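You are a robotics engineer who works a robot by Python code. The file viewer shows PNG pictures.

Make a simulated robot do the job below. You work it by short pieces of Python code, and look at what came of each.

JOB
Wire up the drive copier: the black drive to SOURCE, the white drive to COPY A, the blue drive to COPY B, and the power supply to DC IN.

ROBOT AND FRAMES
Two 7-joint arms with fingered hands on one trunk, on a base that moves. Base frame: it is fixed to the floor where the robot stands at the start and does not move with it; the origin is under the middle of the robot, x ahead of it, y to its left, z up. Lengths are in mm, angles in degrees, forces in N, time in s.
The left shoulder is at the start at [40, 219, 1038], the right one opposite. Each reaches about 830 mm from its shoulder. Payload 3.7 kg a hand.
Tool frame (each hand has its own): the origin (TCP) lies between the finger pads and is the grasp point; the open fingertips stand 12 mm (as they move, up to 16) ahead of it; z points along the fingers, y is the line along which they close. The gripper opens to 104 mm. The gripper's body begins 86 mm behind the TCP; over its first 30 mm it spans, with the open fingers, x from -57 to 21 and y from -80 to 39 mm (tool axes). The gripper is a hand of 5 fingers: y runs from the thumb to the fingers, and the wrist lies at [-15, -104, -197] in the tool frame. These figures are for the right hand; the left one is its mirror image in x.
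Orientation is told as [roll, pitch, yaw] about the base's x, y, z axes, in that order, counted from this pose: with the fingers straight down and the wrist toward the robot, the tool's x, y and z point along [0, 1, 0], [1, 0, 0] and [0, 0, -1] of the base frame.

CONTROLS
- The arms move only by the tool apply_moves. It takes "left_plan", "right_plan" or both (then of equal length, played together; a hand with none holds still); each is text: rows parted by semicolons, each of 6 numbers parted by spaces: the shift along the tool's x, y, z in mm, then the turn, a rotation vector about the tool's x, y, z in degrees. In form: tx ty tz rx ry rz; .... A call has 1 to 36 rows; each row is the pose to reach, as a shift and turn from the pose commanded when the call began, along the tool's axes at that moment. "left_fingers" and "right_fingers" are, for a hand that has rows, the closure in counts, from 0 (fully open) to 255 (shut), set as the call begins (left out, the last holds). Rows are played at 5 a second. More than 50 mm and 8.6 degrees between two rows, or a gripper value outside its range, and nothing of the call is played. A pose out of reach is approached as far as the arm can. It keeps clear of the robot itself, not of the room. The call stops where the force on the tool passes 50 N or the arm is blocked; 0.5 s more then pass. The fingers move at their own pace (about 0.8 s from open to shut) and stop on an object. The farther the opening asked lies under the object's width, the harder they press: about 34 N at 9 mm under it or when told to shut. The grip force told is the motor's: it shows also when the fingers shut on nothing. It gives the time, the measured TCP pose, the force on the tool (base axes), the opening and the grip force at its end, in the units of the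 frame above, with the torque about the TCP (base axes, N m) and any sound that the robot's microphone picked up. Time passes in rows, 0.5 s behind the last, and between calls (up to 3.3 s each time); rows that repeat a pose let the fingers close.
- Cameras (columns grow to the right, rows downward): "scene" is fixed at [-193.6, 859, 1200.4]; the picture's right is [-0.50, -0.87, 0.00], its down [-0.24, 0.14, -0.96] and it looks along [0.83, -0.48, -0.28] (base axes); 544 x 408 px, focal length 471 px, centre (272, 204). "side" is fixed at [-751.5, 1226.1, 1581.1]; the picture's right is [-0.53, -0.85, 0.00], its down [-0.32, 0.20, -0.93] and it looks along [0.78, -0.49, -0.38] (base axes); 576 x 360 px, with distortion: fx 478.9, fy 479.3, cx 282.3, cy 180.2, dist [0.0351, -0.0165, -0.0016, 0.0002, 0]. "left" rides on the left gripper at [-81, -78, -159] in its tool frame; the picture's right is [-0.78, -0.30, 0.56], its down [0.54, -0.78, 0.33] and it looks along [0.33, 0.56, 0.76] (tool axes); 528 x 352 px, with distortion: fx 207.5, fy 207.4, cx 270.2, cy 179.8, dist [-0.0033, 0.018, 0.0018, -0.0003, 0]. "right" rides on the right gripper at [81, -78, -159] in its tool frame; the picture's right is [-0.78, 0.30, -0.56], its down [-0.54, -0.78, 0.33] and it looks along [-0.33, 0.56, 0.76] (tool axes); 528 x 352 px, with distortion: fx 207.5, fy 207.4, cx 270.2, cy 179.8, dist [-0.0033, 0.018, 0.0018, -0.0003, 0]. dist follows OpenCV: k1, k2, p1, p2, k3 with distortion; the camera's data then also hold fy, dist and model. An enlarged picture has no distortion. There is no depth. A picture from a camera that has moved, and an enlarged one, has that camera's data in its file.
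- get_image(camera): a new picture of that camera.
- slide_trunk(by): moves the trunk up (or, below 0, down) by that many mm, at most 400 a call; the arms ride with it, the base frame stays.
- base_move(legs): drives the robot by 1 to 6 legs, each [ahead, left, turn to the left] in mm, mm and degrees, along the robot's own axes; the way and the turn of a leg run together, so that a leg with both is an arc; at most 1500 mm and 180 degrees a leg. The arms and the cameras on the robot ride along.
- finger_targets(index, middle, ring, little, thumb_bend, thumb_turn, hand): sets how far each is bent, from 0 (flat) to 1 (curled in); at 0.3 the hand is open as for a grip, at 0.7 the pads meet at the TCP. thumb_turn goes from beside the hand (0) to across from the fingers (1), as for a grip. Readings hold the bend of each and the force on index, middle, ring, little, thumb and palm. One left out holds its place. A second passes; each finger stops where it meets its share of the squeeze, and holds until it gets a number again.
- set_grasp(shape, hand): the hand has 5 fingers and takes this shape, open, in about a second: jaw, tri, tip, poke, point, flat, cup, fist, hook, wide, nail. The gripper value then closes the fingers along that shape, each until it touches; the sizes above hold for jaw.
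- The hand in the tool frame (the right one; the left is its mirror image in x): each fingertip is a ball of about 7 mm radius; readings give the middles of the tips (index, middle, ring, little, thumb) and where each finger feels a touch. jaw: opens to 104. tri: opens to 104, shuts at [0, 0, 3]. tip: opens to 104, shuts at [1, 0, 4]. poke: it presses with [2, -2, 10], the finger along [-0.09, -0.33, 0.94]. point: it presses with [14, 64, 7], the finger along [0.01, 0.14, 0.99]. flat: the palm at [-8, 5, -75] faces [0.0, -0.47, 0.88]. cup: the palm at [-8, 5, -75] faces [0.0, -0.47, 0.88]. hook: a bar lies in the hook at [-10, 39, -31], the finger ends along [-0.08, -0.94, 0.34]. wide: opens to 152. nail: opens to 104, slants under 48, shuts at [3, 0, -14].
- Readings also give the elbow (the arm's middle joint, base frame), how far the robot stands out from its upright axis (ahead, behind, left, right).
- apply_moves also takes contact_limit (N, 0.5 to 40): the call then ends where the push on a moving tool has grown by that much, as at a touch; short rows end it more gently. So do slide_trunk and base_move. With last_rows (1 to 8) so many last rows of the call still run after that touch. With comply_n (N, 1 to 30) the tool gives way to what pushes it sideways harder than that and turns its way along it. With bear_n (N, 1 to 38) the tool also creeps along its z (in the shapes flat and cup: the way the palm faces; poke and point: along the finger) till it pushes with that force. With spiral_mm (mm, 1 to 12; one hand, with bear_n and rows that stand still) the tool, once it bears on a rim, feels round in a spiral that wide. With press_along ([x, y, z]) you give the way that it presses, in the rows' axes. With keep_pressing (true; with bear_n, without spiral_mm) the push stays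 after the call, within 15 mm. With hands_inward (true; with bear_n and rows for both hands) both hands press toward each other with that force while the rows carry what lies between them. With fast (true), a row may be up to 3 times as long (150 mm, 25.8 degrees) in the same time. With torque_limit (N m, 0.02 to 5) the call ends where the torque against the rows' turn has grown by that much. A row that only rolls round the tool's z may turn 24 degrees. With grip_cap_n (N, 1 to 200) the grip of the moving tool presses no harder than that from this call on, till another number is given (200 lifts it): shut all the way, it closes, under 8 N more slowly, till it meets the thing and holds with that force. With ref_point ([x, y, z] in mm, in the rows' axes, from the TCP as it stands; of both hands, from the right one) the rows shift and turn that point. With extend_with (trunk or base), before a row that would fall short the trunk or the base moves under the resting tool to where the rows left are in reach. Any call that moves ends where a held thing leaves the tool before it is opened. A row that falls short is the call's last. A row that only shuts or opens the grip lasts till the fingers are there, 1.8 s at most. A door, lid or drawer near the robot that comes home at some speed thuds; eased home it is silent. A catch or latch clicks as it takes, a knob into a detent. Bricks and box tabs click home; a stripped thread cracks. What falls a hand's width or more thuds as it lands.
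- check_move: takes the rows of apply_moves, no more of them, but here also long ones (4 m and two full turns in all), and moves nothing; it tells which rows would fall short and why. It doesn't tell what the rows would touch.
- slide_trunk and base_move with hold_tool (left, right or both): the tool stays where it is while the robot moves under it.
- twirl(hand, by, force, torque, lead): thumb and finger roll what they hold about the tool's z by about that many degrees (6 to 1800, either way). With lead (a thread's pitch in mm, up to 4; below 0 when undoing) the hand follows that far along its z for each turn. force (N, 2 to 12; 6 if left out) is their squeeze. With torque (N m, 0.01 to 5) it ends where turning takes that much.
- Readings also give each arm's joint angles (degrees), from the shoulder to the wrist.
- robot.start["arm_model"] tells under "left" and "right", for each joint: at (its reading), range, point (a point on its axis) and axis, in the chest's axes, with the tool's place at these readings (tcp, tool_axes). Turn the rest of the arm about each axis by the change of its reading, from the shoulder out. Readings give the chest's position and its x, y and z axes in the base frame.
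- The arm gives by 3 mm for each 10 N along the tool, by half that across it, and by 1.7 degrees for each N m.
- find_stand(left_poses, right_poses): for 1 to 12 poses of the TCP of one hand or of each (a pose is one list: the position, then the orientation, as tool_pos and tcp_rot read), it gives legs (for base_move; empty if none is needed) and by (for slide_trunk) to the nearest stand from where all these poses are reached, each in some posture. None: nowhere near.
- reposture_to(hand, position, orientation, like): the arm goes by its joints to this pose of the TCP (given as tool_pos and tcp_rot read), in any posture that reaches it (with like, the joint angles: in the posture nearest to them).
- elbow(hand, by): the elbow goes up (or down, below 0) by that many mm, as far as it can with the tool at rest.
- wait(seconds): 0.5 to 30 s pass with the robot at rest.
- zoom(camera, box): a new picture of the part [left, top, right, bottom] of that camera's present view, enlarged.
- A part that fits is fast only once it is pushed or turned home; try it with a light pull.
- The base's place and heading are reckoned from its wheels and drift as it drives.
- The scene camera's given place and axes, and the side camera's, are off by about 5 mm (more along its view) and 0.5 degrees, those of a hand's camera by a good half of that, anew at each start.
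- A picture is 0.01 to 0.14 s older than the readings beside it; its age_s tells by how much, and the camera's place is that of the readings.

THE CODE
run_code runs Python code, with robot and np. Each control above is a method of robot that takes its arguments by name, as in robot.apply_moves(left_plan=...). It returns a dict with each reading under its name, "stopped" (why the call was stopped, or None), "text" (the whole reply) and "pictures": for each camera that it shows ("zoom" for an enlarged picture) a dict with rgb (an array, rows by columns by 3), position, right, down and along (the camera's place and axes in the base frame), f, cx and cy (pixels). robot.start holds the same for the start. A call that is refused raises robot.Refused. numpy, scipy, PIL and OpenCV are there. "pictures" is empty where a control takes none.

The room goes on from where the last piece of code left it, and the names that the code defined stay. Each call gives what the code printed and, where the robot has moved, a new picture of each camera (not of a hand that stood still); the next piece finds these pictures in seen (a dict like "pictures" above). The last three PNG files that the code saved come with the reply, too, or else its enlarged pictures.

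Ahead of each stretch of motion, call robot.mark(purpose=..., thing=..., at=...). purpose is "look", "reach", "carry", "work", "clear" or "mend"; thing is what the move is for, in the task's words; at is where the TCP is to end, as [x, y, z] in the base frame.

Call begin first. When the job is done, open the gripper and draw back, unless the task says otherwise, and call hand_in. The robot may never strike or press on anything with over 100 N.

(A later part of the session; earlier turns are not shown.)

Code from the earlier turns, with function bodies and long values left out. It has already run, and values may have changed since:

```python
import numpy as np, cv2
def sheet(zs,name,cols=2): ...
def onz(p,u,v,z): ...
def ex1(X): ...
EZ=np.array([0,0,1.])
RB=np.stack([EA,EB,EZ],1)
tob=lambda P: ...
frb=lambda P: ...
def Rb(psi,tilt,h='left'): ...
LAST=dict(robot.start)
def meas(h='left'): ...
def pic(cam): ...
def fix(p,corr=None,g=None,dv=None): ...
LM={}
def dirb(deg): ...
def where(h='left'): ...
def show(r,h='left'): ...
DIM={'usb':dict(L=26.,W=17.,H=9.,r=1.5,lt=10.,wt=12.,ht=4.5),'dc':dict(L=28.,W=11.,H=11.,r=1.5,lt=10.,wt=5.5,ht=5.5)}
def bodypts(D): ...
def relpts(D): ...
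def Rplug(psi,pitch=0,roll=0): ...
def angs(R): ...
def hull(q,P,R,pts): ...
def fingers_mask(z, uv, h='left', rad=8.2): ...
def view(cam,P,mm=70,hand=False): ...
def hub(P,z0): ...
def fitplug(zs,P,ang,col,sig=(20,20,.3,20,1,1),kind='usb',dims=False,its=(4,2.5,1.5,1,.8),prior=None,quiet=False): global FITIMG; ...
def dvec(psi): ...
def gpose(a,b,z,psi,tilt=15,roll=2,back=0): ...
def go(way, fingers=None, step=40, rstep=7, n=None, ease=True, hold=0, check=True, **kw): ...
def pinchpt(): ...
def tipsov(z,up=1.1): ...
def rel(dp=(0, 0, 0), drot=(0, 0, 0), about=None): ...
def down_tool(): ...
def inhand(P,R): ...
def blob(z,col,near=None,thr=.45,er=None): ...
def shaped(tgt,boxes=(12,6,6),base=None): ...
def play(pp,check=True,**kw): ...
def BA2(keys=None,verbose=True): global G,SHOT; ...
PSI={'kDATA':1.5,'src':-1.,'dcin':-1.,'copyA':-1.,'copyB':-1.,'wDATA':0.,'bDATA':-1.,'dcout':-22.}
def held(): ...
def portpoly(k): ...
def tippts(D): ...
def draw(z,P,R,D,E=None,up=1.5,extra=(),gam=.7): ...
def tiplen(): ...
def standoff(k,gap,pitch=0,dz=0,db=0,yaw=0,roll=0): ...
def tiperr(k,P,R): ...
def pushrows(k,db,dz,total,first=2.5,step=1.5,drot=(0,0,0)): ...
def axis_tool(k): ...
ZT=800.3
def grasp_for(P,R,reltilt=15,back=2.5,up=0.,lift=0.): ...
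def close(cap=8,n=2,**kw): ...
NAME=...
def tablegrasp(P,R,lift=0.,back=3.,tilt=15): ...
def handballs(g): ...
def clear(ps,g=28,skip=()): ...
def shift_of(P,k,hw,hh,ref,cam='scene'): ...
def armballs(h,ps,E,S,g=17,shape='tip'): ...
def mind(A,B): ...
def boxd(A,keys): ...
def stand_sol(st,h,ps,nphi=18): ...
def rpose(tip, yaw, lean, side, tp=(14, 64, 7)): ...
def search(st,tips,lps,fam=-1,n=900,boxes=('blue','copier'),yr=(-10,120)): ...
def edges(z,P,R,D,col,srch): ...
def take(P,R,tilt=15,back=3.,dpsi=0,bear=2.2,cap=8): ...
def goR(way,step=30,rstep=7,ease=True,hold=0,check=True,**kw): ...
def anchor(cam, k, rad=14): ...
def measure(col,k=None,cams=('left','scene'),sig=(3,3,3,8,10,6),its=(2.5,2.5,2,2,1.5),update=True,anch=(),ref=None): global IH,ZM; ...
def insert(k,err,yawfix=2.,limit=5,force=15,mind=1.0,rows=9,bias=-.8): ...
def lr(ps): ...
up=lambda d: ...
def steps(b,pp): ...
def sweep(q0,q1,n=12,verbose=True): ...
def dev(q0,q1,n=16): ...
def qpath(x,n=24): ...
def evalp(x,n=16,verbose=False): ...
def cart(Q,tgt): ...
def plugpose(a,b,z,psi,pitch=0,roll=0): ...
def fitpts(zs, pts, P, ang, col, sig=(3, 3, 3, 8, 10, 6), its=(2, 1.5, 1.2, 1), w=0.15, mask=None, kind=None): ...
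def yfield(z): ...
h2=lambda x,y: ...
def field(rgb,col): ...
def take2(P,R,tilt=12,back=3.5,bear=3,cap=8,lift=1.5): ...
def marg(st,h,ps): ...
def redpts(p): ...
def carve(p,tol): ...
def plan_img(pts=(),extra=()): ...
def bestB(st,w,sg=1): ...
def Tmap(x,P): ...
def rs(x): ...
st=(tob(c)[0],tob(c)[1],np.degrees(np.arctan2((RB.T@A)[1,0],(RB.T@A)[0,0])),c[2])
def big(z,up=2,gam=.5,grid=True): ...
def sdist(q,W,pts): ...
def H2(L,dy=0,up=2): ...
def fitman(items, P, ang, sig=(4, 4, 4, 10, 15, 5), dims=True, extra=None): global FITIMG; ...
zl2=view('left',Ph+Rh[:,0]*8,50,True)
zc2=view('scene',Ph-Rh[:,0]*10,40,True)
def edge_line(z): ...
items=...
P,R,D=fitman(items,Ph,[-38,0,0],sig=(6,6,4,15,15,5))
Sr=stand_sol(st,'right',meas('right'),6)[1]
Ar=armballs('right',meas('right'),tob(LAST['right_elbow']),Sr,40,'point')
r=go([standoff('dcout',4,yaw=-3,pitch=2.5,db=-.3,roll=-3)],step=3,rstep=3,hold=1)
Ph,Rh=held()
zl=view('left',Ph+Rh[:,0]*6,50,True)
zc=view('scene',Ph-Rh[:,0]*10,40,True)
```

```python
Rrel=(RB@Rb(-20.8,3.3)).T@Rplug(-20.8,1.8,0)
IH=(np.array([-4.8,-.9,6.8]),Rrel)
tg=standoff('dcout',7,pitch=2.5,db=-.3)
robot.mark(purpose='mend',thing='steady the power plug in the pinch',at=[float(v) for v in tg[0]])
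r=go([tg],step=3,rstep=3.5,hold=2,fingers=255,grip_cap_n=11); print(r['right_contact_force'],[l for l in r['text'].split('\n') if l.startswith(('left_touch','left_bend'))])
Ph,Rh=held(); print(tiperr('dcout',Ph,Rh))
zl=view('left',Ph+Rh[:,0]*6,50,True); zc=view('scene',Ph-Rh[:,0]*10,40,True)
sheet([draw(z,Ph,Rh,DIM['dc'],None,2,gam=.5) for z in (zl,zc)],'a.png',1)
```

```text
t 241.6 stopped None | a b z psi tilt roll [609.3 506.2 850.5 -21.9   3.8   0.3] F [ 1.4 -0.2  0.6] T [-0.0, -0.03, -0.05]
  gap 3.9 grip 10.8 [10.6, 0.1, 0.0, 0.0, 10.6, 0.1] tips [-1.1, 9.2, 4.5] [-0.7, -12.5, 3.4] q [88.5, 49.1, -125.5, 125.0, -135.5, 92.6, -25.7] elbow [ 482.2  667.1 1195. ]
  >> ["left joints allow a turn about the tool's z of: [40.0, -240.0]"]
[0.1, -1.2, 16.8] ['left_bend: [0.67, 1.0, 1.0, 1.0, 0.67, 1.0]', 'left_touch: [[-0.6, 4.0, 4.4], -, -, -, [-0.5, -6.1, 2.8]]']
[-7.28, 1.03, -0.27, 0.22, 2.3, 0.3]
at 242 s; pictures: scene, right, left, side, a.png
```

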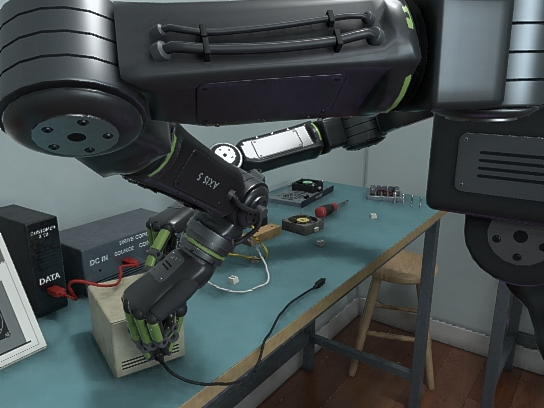

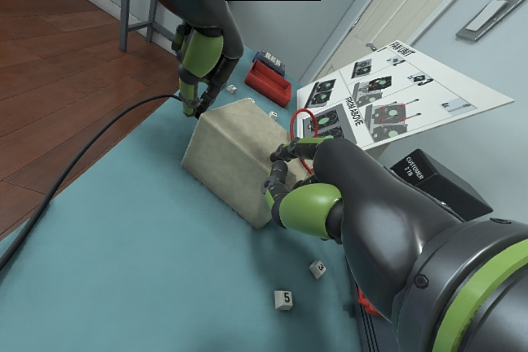

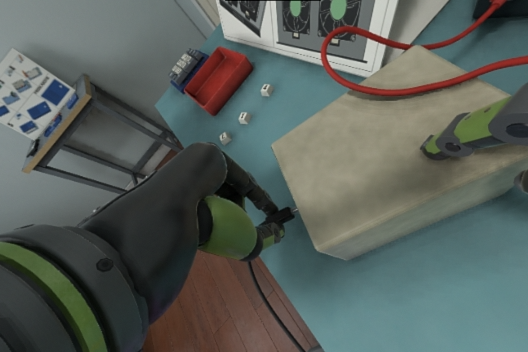

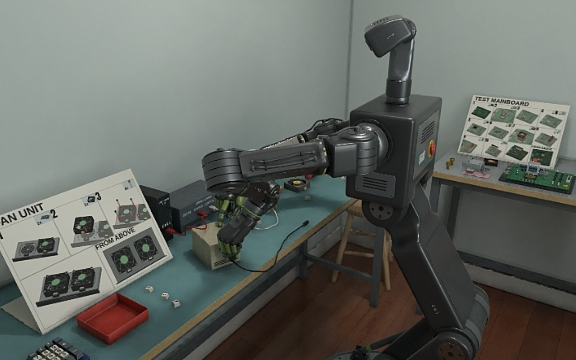

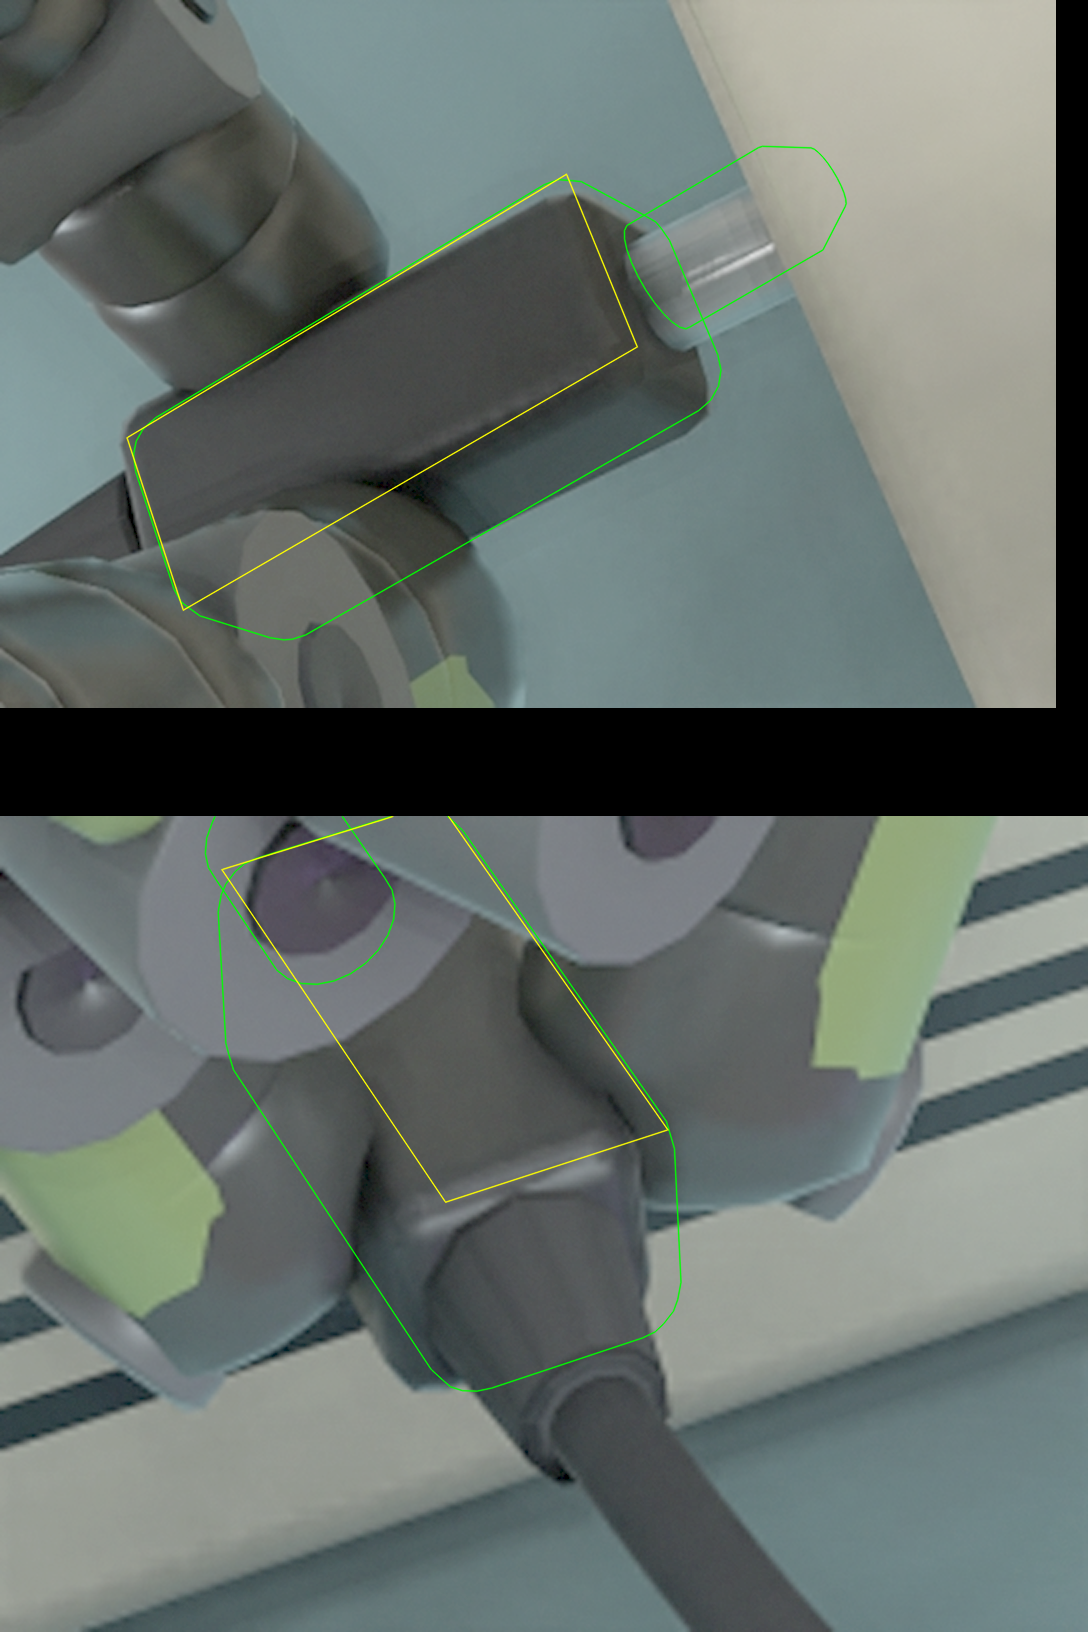

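```python
zl3=view('left',Ph+Rh[:,0]*6,50,True); print('change',np.abs(cv2.GaussianBlur(zl3['rgb'].astype(float)-zl['rgb'],(0,0),2)).max(),LAST['time'])
items=[(zl,.01,{'body':H2([(390,281),(470,240),(548,201),(574,195),(610,213),(645,232),(706,385),(707,412),(688,434),(580,488),(475,539),(138,408),(122,440),(127,470)]),'pin':H2([(650,235),(700,210),(745,187),(700,343),(745,320),(792,297)])}),
 (zc,.7,{'body':H2([(385,1358),(415,1389),(450,1387),(643,1200),(647,1260),(357,1310)],816),'rel':H2([(596,1418)],816)})]
P,R,D=fitman(items,Ph,[-26,2,0],sig=(6,6,4,15,15,5)); print(tiperr('dcout',P,R),inhand(P,R)[0]); sheet(FITIMG+[draw(zl3,P,R,D,None,1.1,gam=.6)],'a.png')
```

```text
change 2.373201515521427 241.6
plug [613.29, 503.54, 844.33, -26.3, 2.98, 0.79, 27.31, 10.64, 2.16, 5.43, 9.8, 9.4] sd [0.12, 0.33, 0.56, 0.37, 0.89, 1.53] off [0.0, 0.0, -0.9, -0.2] max res 0.2
[-7.85, -0.83, 0.31, -4.17, 2.98, 0.79] [-4.3 -1.   6.5]
at 242 s; pictures: a.png
```

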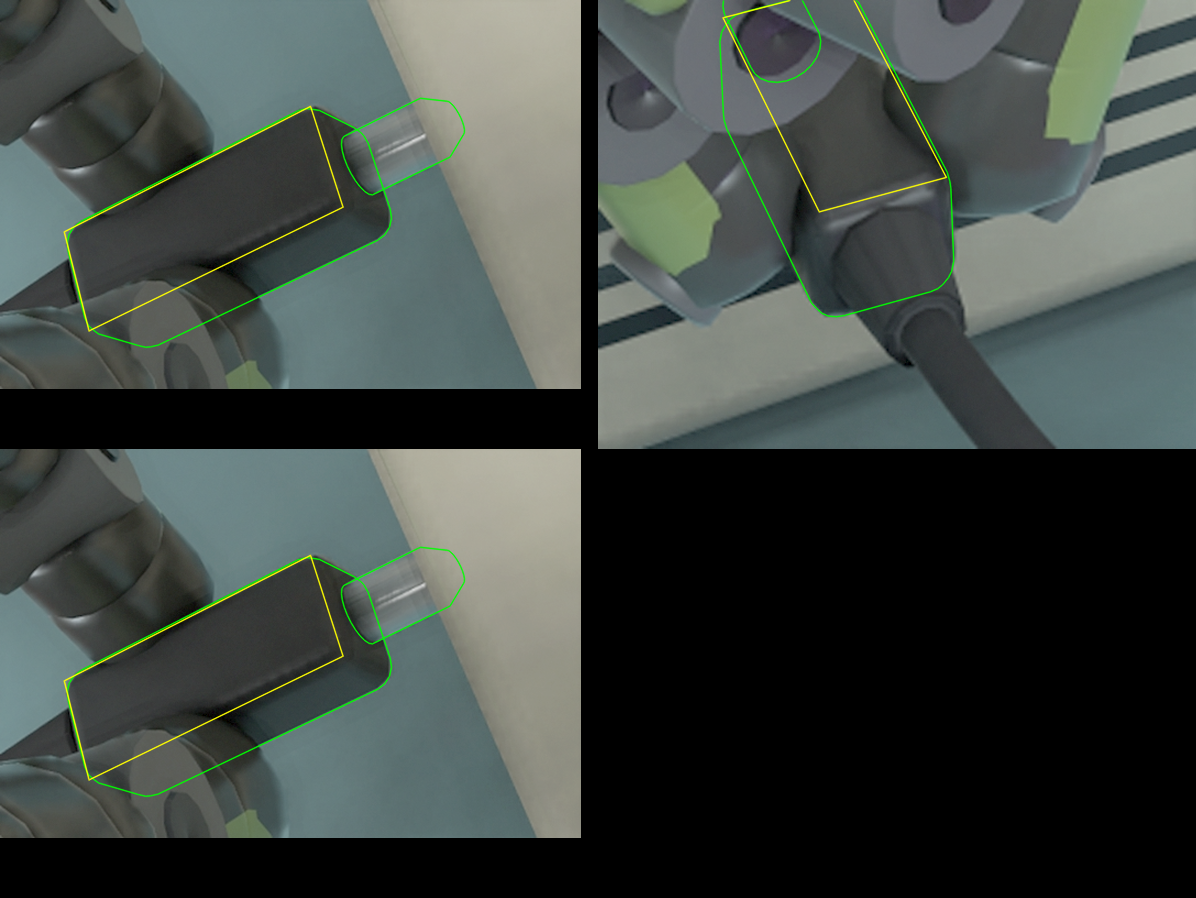

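```python
IH=inhand(P,R)
def approach(k,err,yawfix=1.,limit=4,bias=-.3,pitchto=1.5):
    gap=-err[0]; p0=meas()[0]; fb=dirb(PSI[k]); f=tob(fb); l=tob(dirb(PSI[k]+90)); Ph,Rh=held()
    robot.mark(purpose='work',thing='push the power plug into '+NAME[k],at=[float(v) for v in p0+fb*(gap+9.4)])
    dr=np.array([0,0,yawfix-err[3]])+l*(err[4]-pitchto)
    tip=Ph+Rh[:,0]*tiplen(); first=max(1.5,gap-4)
    pp=[rel(f*first*.4+l*(bias-err[1])*.7-EZ*err[2]*.7,dr*.7,about=tip)]+pushrows(k,bias-err[1],-err[2],gap+10,first=first,drot=dr)
    r=play(pp,contact_limit=limit); t2=held()[0]+held()[1][:,0]*tiplen(); dd=tob(t2-tip); d=dd@f-gap; el=dd@l+err[1]; eu=dd[2]+err[2]
    print('by travel: depth %.1f left %.1f up %.1f'%(d,el,eu),r['right_contact_force']); return r
r=approach('dcout',[-7.85,-.3,.3,-4.2,3.0])
Ph,Rh=held()
zl=view('left',Ph+Rh[:,0]*0,50,True); zc=view('scene',Ph-Rh[:,0]*10,40,True)
sheet([draw(z,Ph,Rh,DIM['dc'],None,2,gam=.5) for z in (zl,zc)],'a.png',1)
```

```text
t 243.9 stopped stopped in row 9 (left hand): the force on the tool changed by as much as was asked; the commanded pose now lies on the row's line, as far along as the tool got | a b z psi tilt roll [616.9 500.2 852.7 -17.1   2.6   0.4] F [-1.5  0.2  0.3] T [0.0, 0.03, -0.02]
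  gap 5.1 grip 10.8 [10.8, 0.0, 0.0, 0.1, 10.7, 0.0] tips [-1.7, 8.6, 4.9] [-0.8, -10.1, 3.0] q [87.6, 45.8, -122.8, 121.1, -129.8, 94.9, -23.8] elbow [ 493.5  651.5 1192.4]
  >> ["left joints allow a turn about the tool's z of: [100.0, -230.0]", "stopped in row 9 (left hand): the force on the tool changed by as much as was asked; the commanded pose now lies on the row's line, as far along as the tool got"]
by travel: depth 1.5 left -0.6 up 1.9 [0.5, -3.3, 17.7]
at 244 s; pictures: scene, right, left, side, a.png
```

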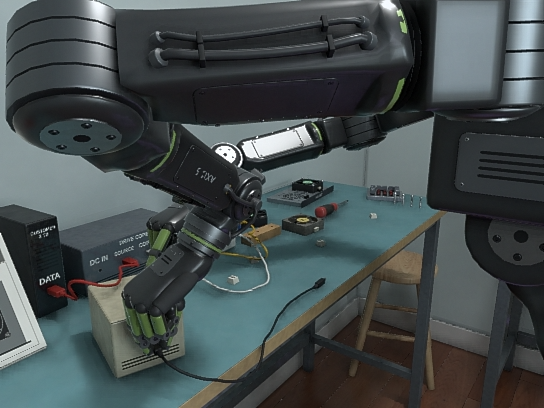

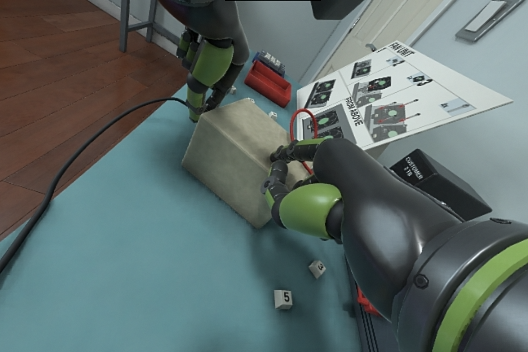

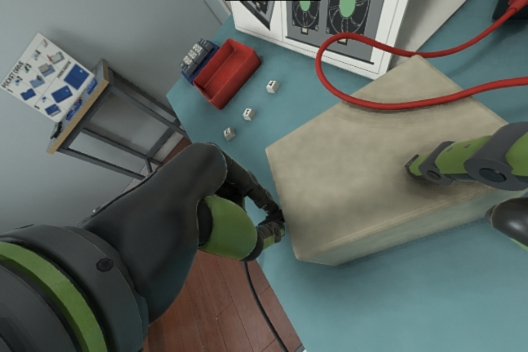

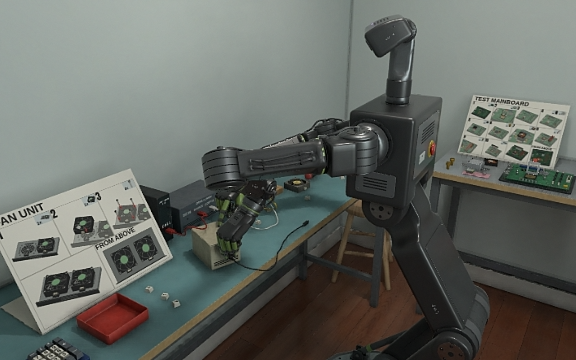

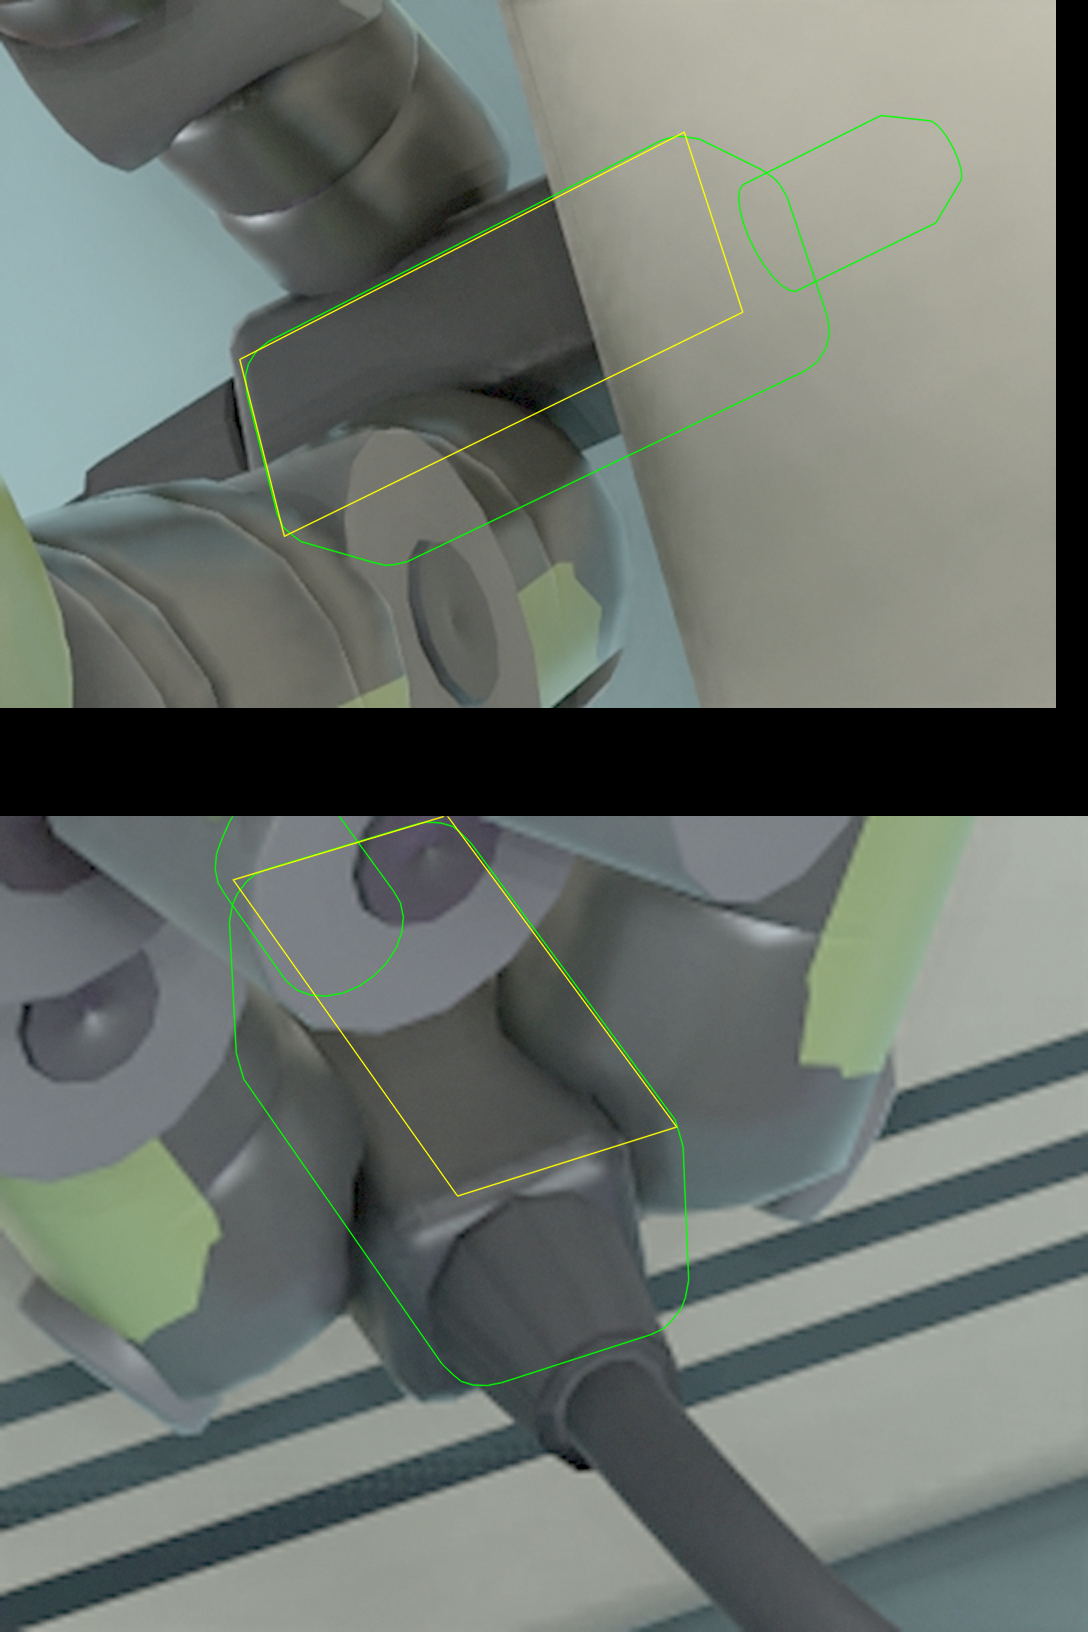

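```python
zr=view('right',Ph,70,True); zd=view('side',Ph-Rh[:,0]*10,50,True)
items=[(zl,.01,{'body':H2([(510,193),(545,176),(290,299),(250,318),(232,345),(235,372),(588,451),(618,436)])}),
 (zc,.01,{'body':H2([(352,1305),(385,1355),(418,1397),(445,1399),(478,1390),(640,1230),(646,1275)],816),'rel':H2([(606,1404)],816)})]
zc_=dict(zc); zc_['position']=np.array(zc['position'])+np.array(zc['right'])*.7+np.array(zc['down'])*.2; items[1]=(zc_,.3,items[1][2])
P,R,D=fitman(items,Ph,angs(Rh),sig=(6,6,4,15,15,3),dims=False); print(tiperr('dcout',P,R),inhand(P,R)[0]); sheet(FITIMG+[draw(z,P,R,D,None,1.1,gam=.6) for z in(zr,zd)],'a.png')
```

```text
plug [620.97, 499.28, 846.32, -23.25, 0.93, -2.24, 27.3, 10.5, 2.1, 5.5, 9.9, 9.4] sd [0.14, 0.16, 0.27, 0.46, 0.65, 1.68] off [-0.0, -0.0, 0.1, -0.0] max res 0.19
[0.95, -0.67, 1.47, -1.12, 0.93, -2.24] [-3.9  0.2  6.6]
at 244 s; pictures: a.png
```

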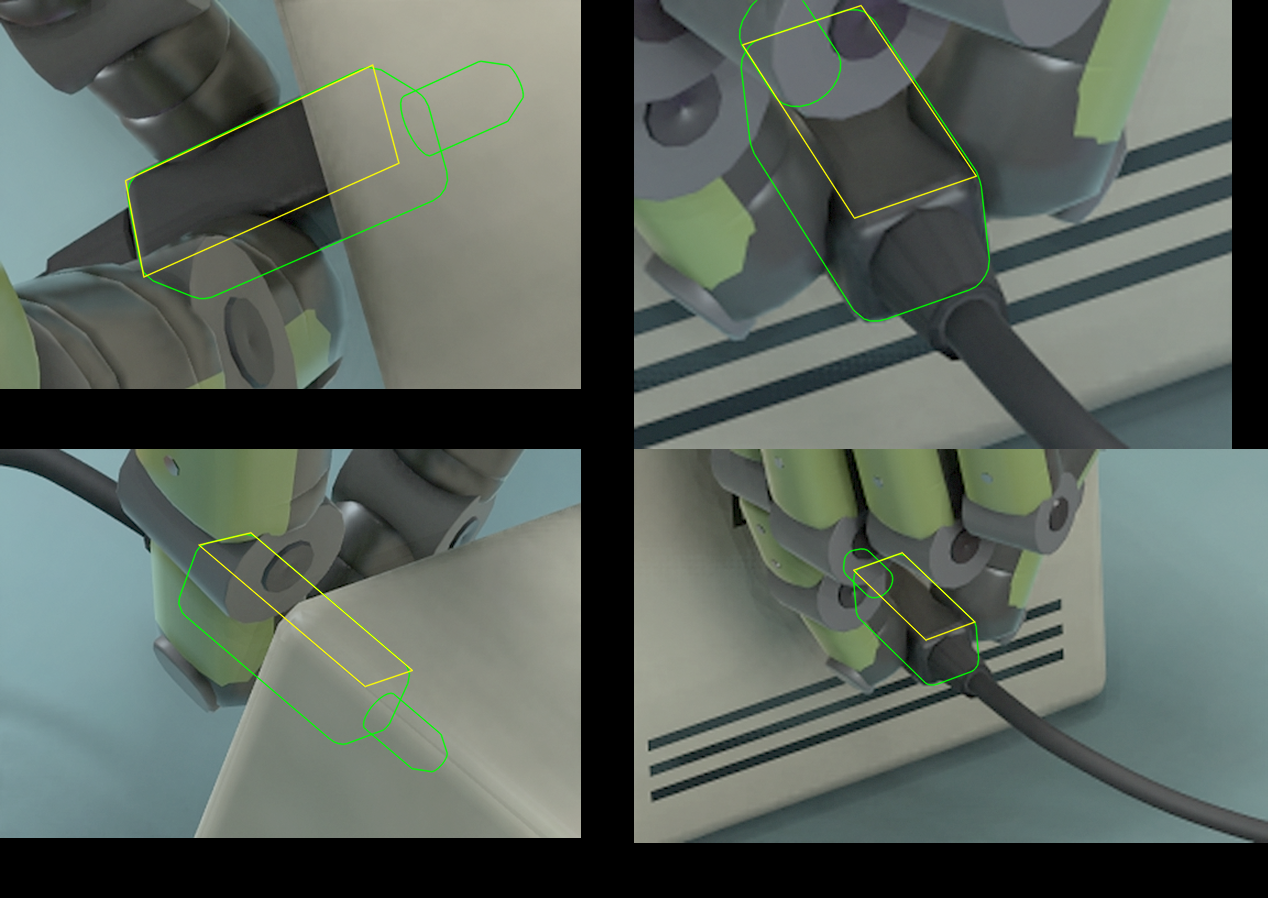

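```python
IH=inhand(P,R); k='dcout'; f=tob(dirb(PSI[k])); l=tob(dirb(PSI[k]+90)); p0=meas()[0]
off=-EZ*1.7+l*.1
pp=[rel(-f*1.0+off*.6),rel(-f*.8+off),rel(f*.5+off)]+[rel(f*d+off) for d in (2,3.5,5,6.5,8,9.5,11)]
r=play(pp,contact_limit=6); d=tob(meas()[0]-p0); print('moved',d@f,d@l,d[2],r['right_contact_force'])
Ph,Rh=held(); print(tiperr(k,Ph,Rh))
zl=view('left',Ph+Rh[:,0]*0,50,True); zc=view('scene',Ph-Rh[:,0]*10,40,True)
sheet([draw(z,Ph,Rh,DIM['dc'],None,1.1,gam=.5) for z in (zl,zc)],'a.png')
```

```text
t 246.0 stopped stopped in row 8 (left hand): the force on the tool changed by as much as was asked; the commanded pose now lies on the row's line, as far along as the tool got | a b z psi tilt roll [616.9 499.  847.9 -17.1   2.    0.4] F [-3.8  0.3  0.7] T [-0.01, 0.03, -0.03]
  gap 4.0 grip 11.1 [10.3, 0.1, 0.0, 0.1, 11.2, 0.0] tips [-1.0, 8.7, 5.5] [-0.8, -10.1, 3.0] q [87.3, 45.3, -122.6, 120.4, -129.6, 94.8, -24.1] elbow [ 495.3  647.9 1187.7]
  >> ["left joints allow a turn about the tool's z of: [100.0, -230.0]", "stopped in row 8 (left hand): the force on the tool changed by as much as was asked; the commanded pose now lies on the row's line, as far along as the tool got"]
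moved 0.4696633458793786 -1.1132907713339932 -4.800000000000068 [-0.2, -2.6, 16.5]
[1.36, -1.79, -3.61, -1.12, 0.33, -2.31]
at 246 s; pictures: scene, right, side, a.png
```

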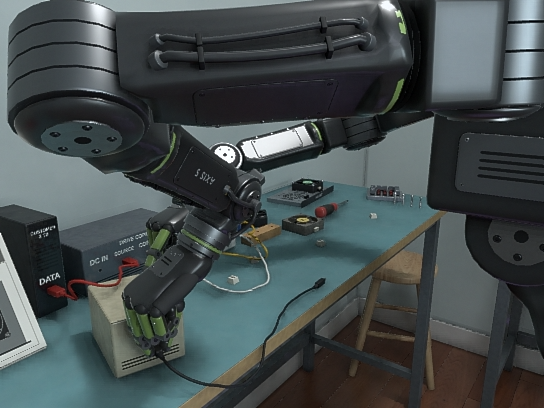

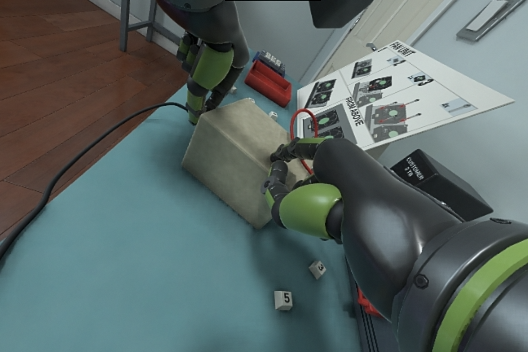

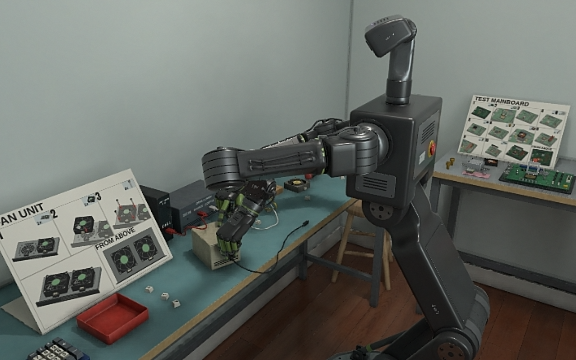

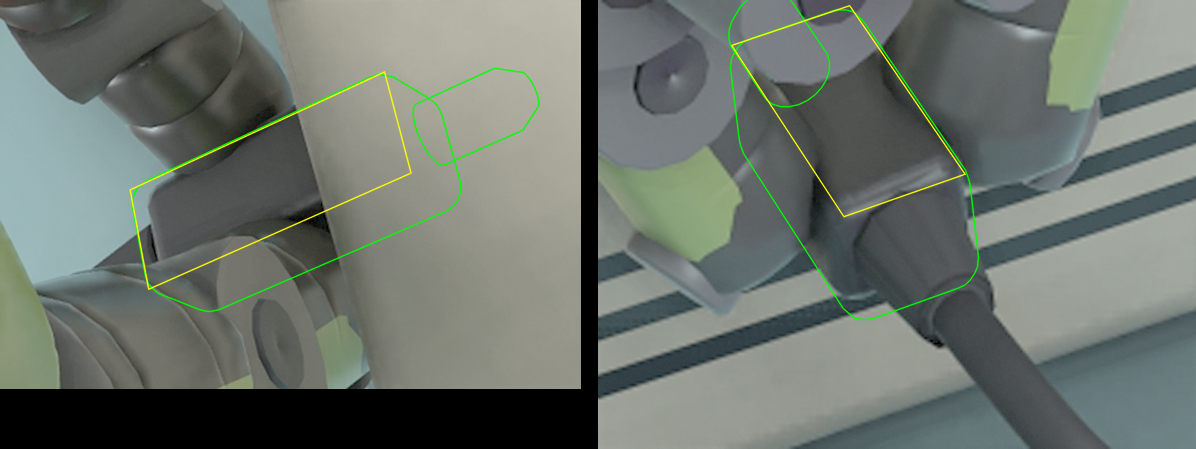

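```python
sheet([big(zl),big(zc)],'a.png',1)
print('\n'.join(l for l in r['text'].split('\n') if l.startswith(('left','chest'))))
print(edge_line(zl))
```

```text
left_tool_pos: [364.3, 704.9, 847.9]
left_tcp_rot: [-2.0, -0.4, 96.6]
left_contact_force: [-3.6, -1.3, 0.7]
left_torque: [-0.02, 0.02, -0.03]
left_finger_gap: 4.0
left_finger_force: 11.1
left_shape: tip
left_bend: [0.67, 1.0, 1.0, 1.0, 0.67, 1.0]
left_finger forces: [10.3, 0.1, 0.0, 0.1, 11.2, 0.0]
left_fingertips: [[-1.0, 8.7, 5.5], [7.6, -1.9, -59.0], [26.3, -3.9, -65.9], [36.6, -4.7, -69.4], [-0.8, -10.1, 3.0]]
left_touch: [[-0.7, 4.8, 4.5], -, -, -, [-1.2, -5.6, 3.2]]
left_joint angles: [87.3, 45.3, -122.6, 120.4, -129.6, 94.8, -24.1]
left_elbow: [193.1, 792.3, 1187.7]
left joints allow a turn about the tool's z of: [100.0, -230.0]
chest position: [136.5, 285.6, 1211.1]
chest axes: [[0.8971, 0.4417, -0.0002], [-0.4417, 0.8971, -0.0003], [0.0001, 0.0004, 1.0]]
[(6.5, -11.5), (2.7, -24.3), (0.7, -27.8), (2.1, -33.2)]
at 246 s; pictures: a.png
```

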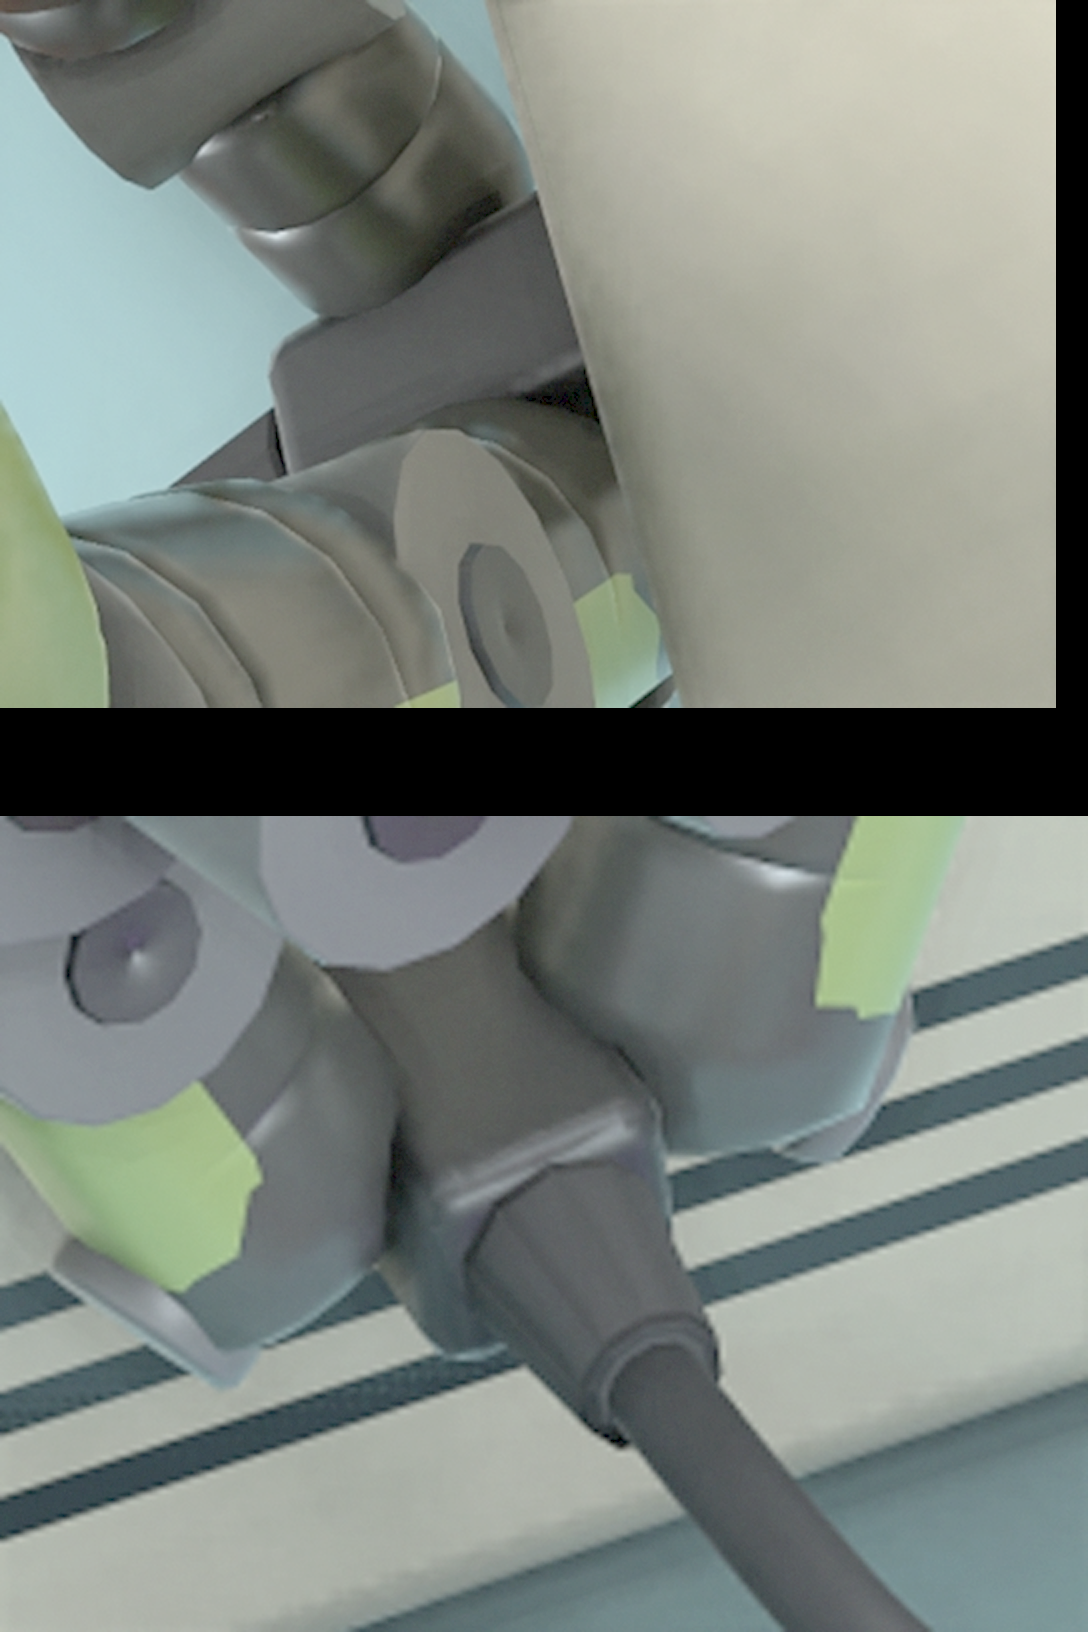

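```python
g_=robot.get_image(camera='left'); print(g_.keys()); print(g_['text'][:1200])
p_=g_['pictures']['left']; A_=np.array([p_['right'],p_['down'],p_['along']]).T
pl_=seen.get('left'); 
p,R_=meas(); print('camera in tool (from LAST)',R_.T@(np.array(p_['position'])-p))
items=[(zl,.01,{'body':H2([(510,203),(535,191),(320,318),(285,340),(270,372),(274,400),(285,460)])}),
 (None,.3,{'body':H2([(380,1268),(410,1315),(445,1354),(470,1357),(500,1348),(662,1130),(667,1185)],816),'rel':H2([(652,1378)],816)})]
zc_=dict(zc); zc_['position']=np.array(zc['position'])+np.array(zc['right'])*.7+np.array(zc['down'])*.2; items[1]=(zc_,.3,items[1][2])
P,R,D=fitman(items,Ph,angs(Rh),sig=(6,6,4,15,15,3),dims=False); print(tiperr('dcout',P,R),inhand(P,R)[0]); sheet(FITIMG,'a.png')
```

```text
dict_keys(['stopped', 'text', 'taken', 'pictures'])
taken
camera in tool (from LAST) [ -80.2  -77.3 -159. ]
plug [622.57, 497.17, 842.58, -20.37, 5.26, -1.88, 27.3, 10.5, 2.1, 5.5, 9.9, 9.4] sd [0.13, 0.17, 0.27, 0.47, 0.69, 1.49] off [-0.0, 0.0, -0.1, -0.0] max res 0.14
[3.13, -0.87, -0.53, 1.76, 5.26, -1.88] [-5.8 -0.1  5.5]
at 246 s; pictures: a.png
```

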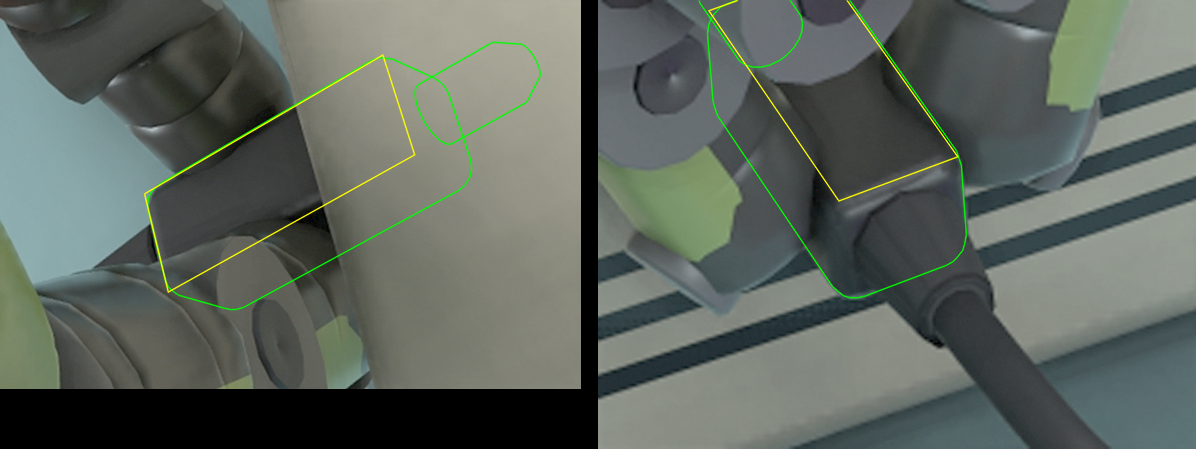

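```python
IH=inhand(P,R); p0=meas()[0]
r=play([rel(EZ*1.6),rel(EZ*2.3)]+[rel(EZ*2.3)]*7,check=False,bear_n=12,press_along=axis_tool('dcout'),grip_cap_n=17,left_fingers=255); d=tob(meas()[0]-p0); print('moved',d@f,d@l,d[2],r['right_contact_force'])
Ph,Rh=held(); print(tiperr(k,Ph,Rh))
zl=view('left',Ph-Rh[:,0]*5,50,True); zc=view('scene',Ph-Rh[:,0]*10,40,True)
Pn=LM[k]['P']-dirb(PSI[k])*13.65
sheet([draw(z,Pn,Rplug(PSI[k]),DIM['dc'],None,2,gam=.5) for z in (zl,zc)],'a.png',1)
```

```text
t 248.0 stopped None | a b z psi tilt roll [622.5 497.  848.8 -16.8   2.2   0.3] F [-6.9  3.   1.5] T [0.02, 0.05, 0.01]
  gap 4.0 grip 17.1 [17.1, 0.1, 0.0, 0.1, 17.4, 0.0] tips [-1.7, 9.0, 5.2] [-0.3, -9.5, 2.1] q [87.4, 44.7, -122.0, 119.3, -128.7, 94.7, -24.5] elbow [ 498.8  646.4 1189.6]
  >> ["left joints allow a turn about the tool's z of: [110.0, -230.0]", 'heard: snap']
moved 5.908746752316076 0.23814243005804725 0.8999999999999773 [1.3, -3.5, 15.7]
[9.04, -0.48, 0.47, 2.07, 5.47, -1.97]
at 248 s; pictures: scene, left, side, a.png
```

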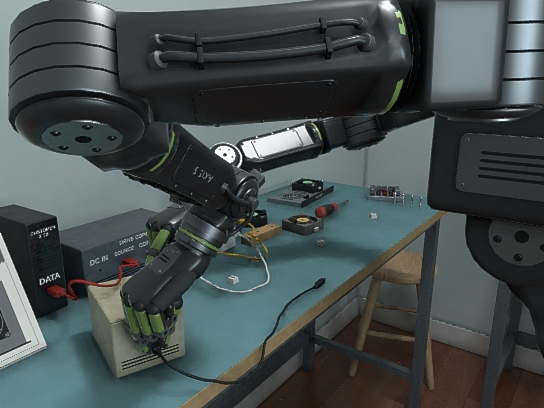

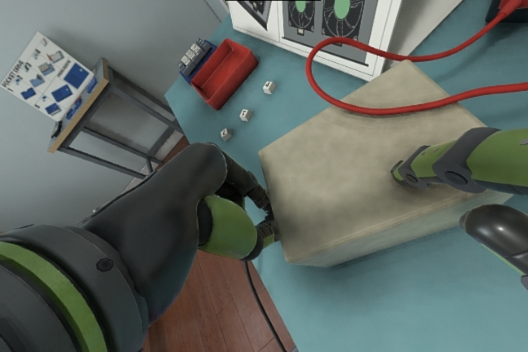

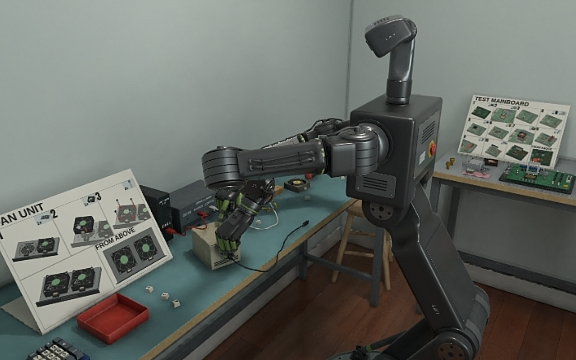

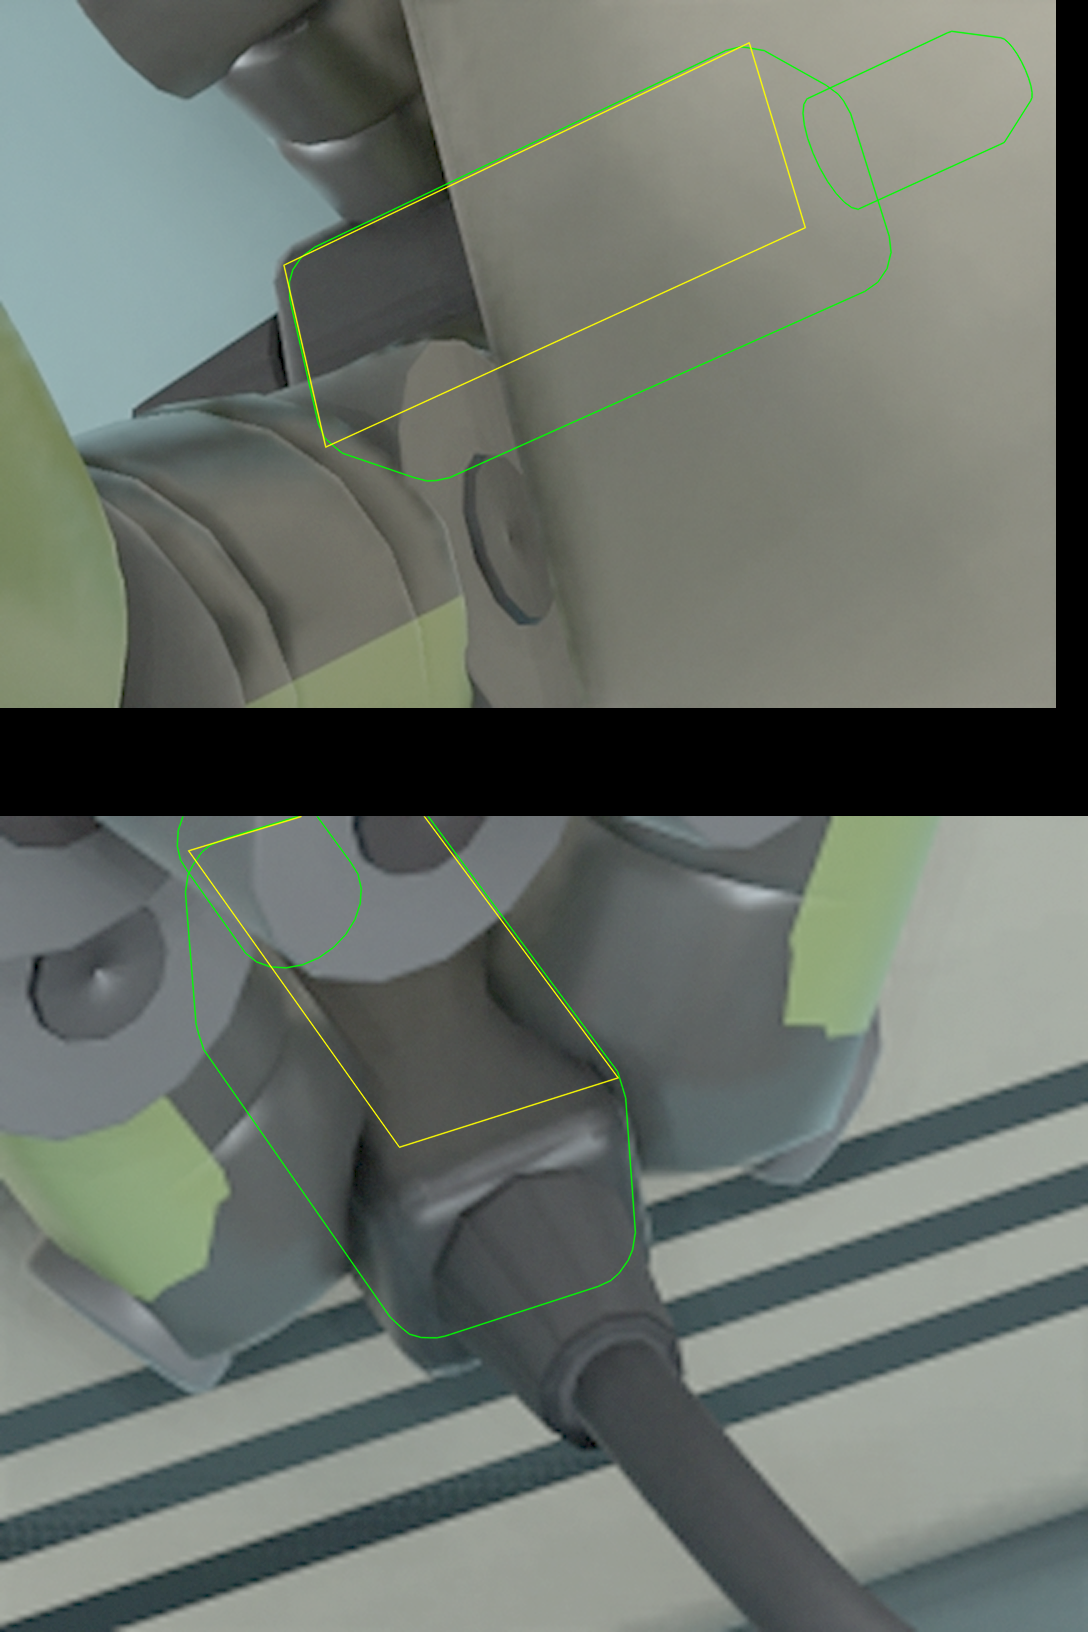

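```python
sc=pic('scene'); Pk=onz(fix(sc),319.5,284,ZT+5.3); print(tob(Pk))
zs=[view('scene',Pk,80),view('side',Pk,80)]; zs[1]['sg']=1
Pk,Rk,D=fitplug(zs,Pk,[-78,0,0],'black',sig=(20,20,.1,25,.5,.5),kind='dc',its=(5,4,2.5,1.5,1,.8)); ims=list(FITIMG)
ims+=[view('scene',frb([560,330,800]),420),view('side',frb([560,330,800]),450)]
sheet(ims,'a.png')
```

```text
[578.8 134.8 805.6]
plug [579.99, 130.62, 805.6, -88.88, 0.38, 0.04] sd [0.15, 0.34, 0.1, 0.53, 0.44, 0.49] n [114, 109] off [0.3, 0.2]
at 248 s; pictures: a.png
```

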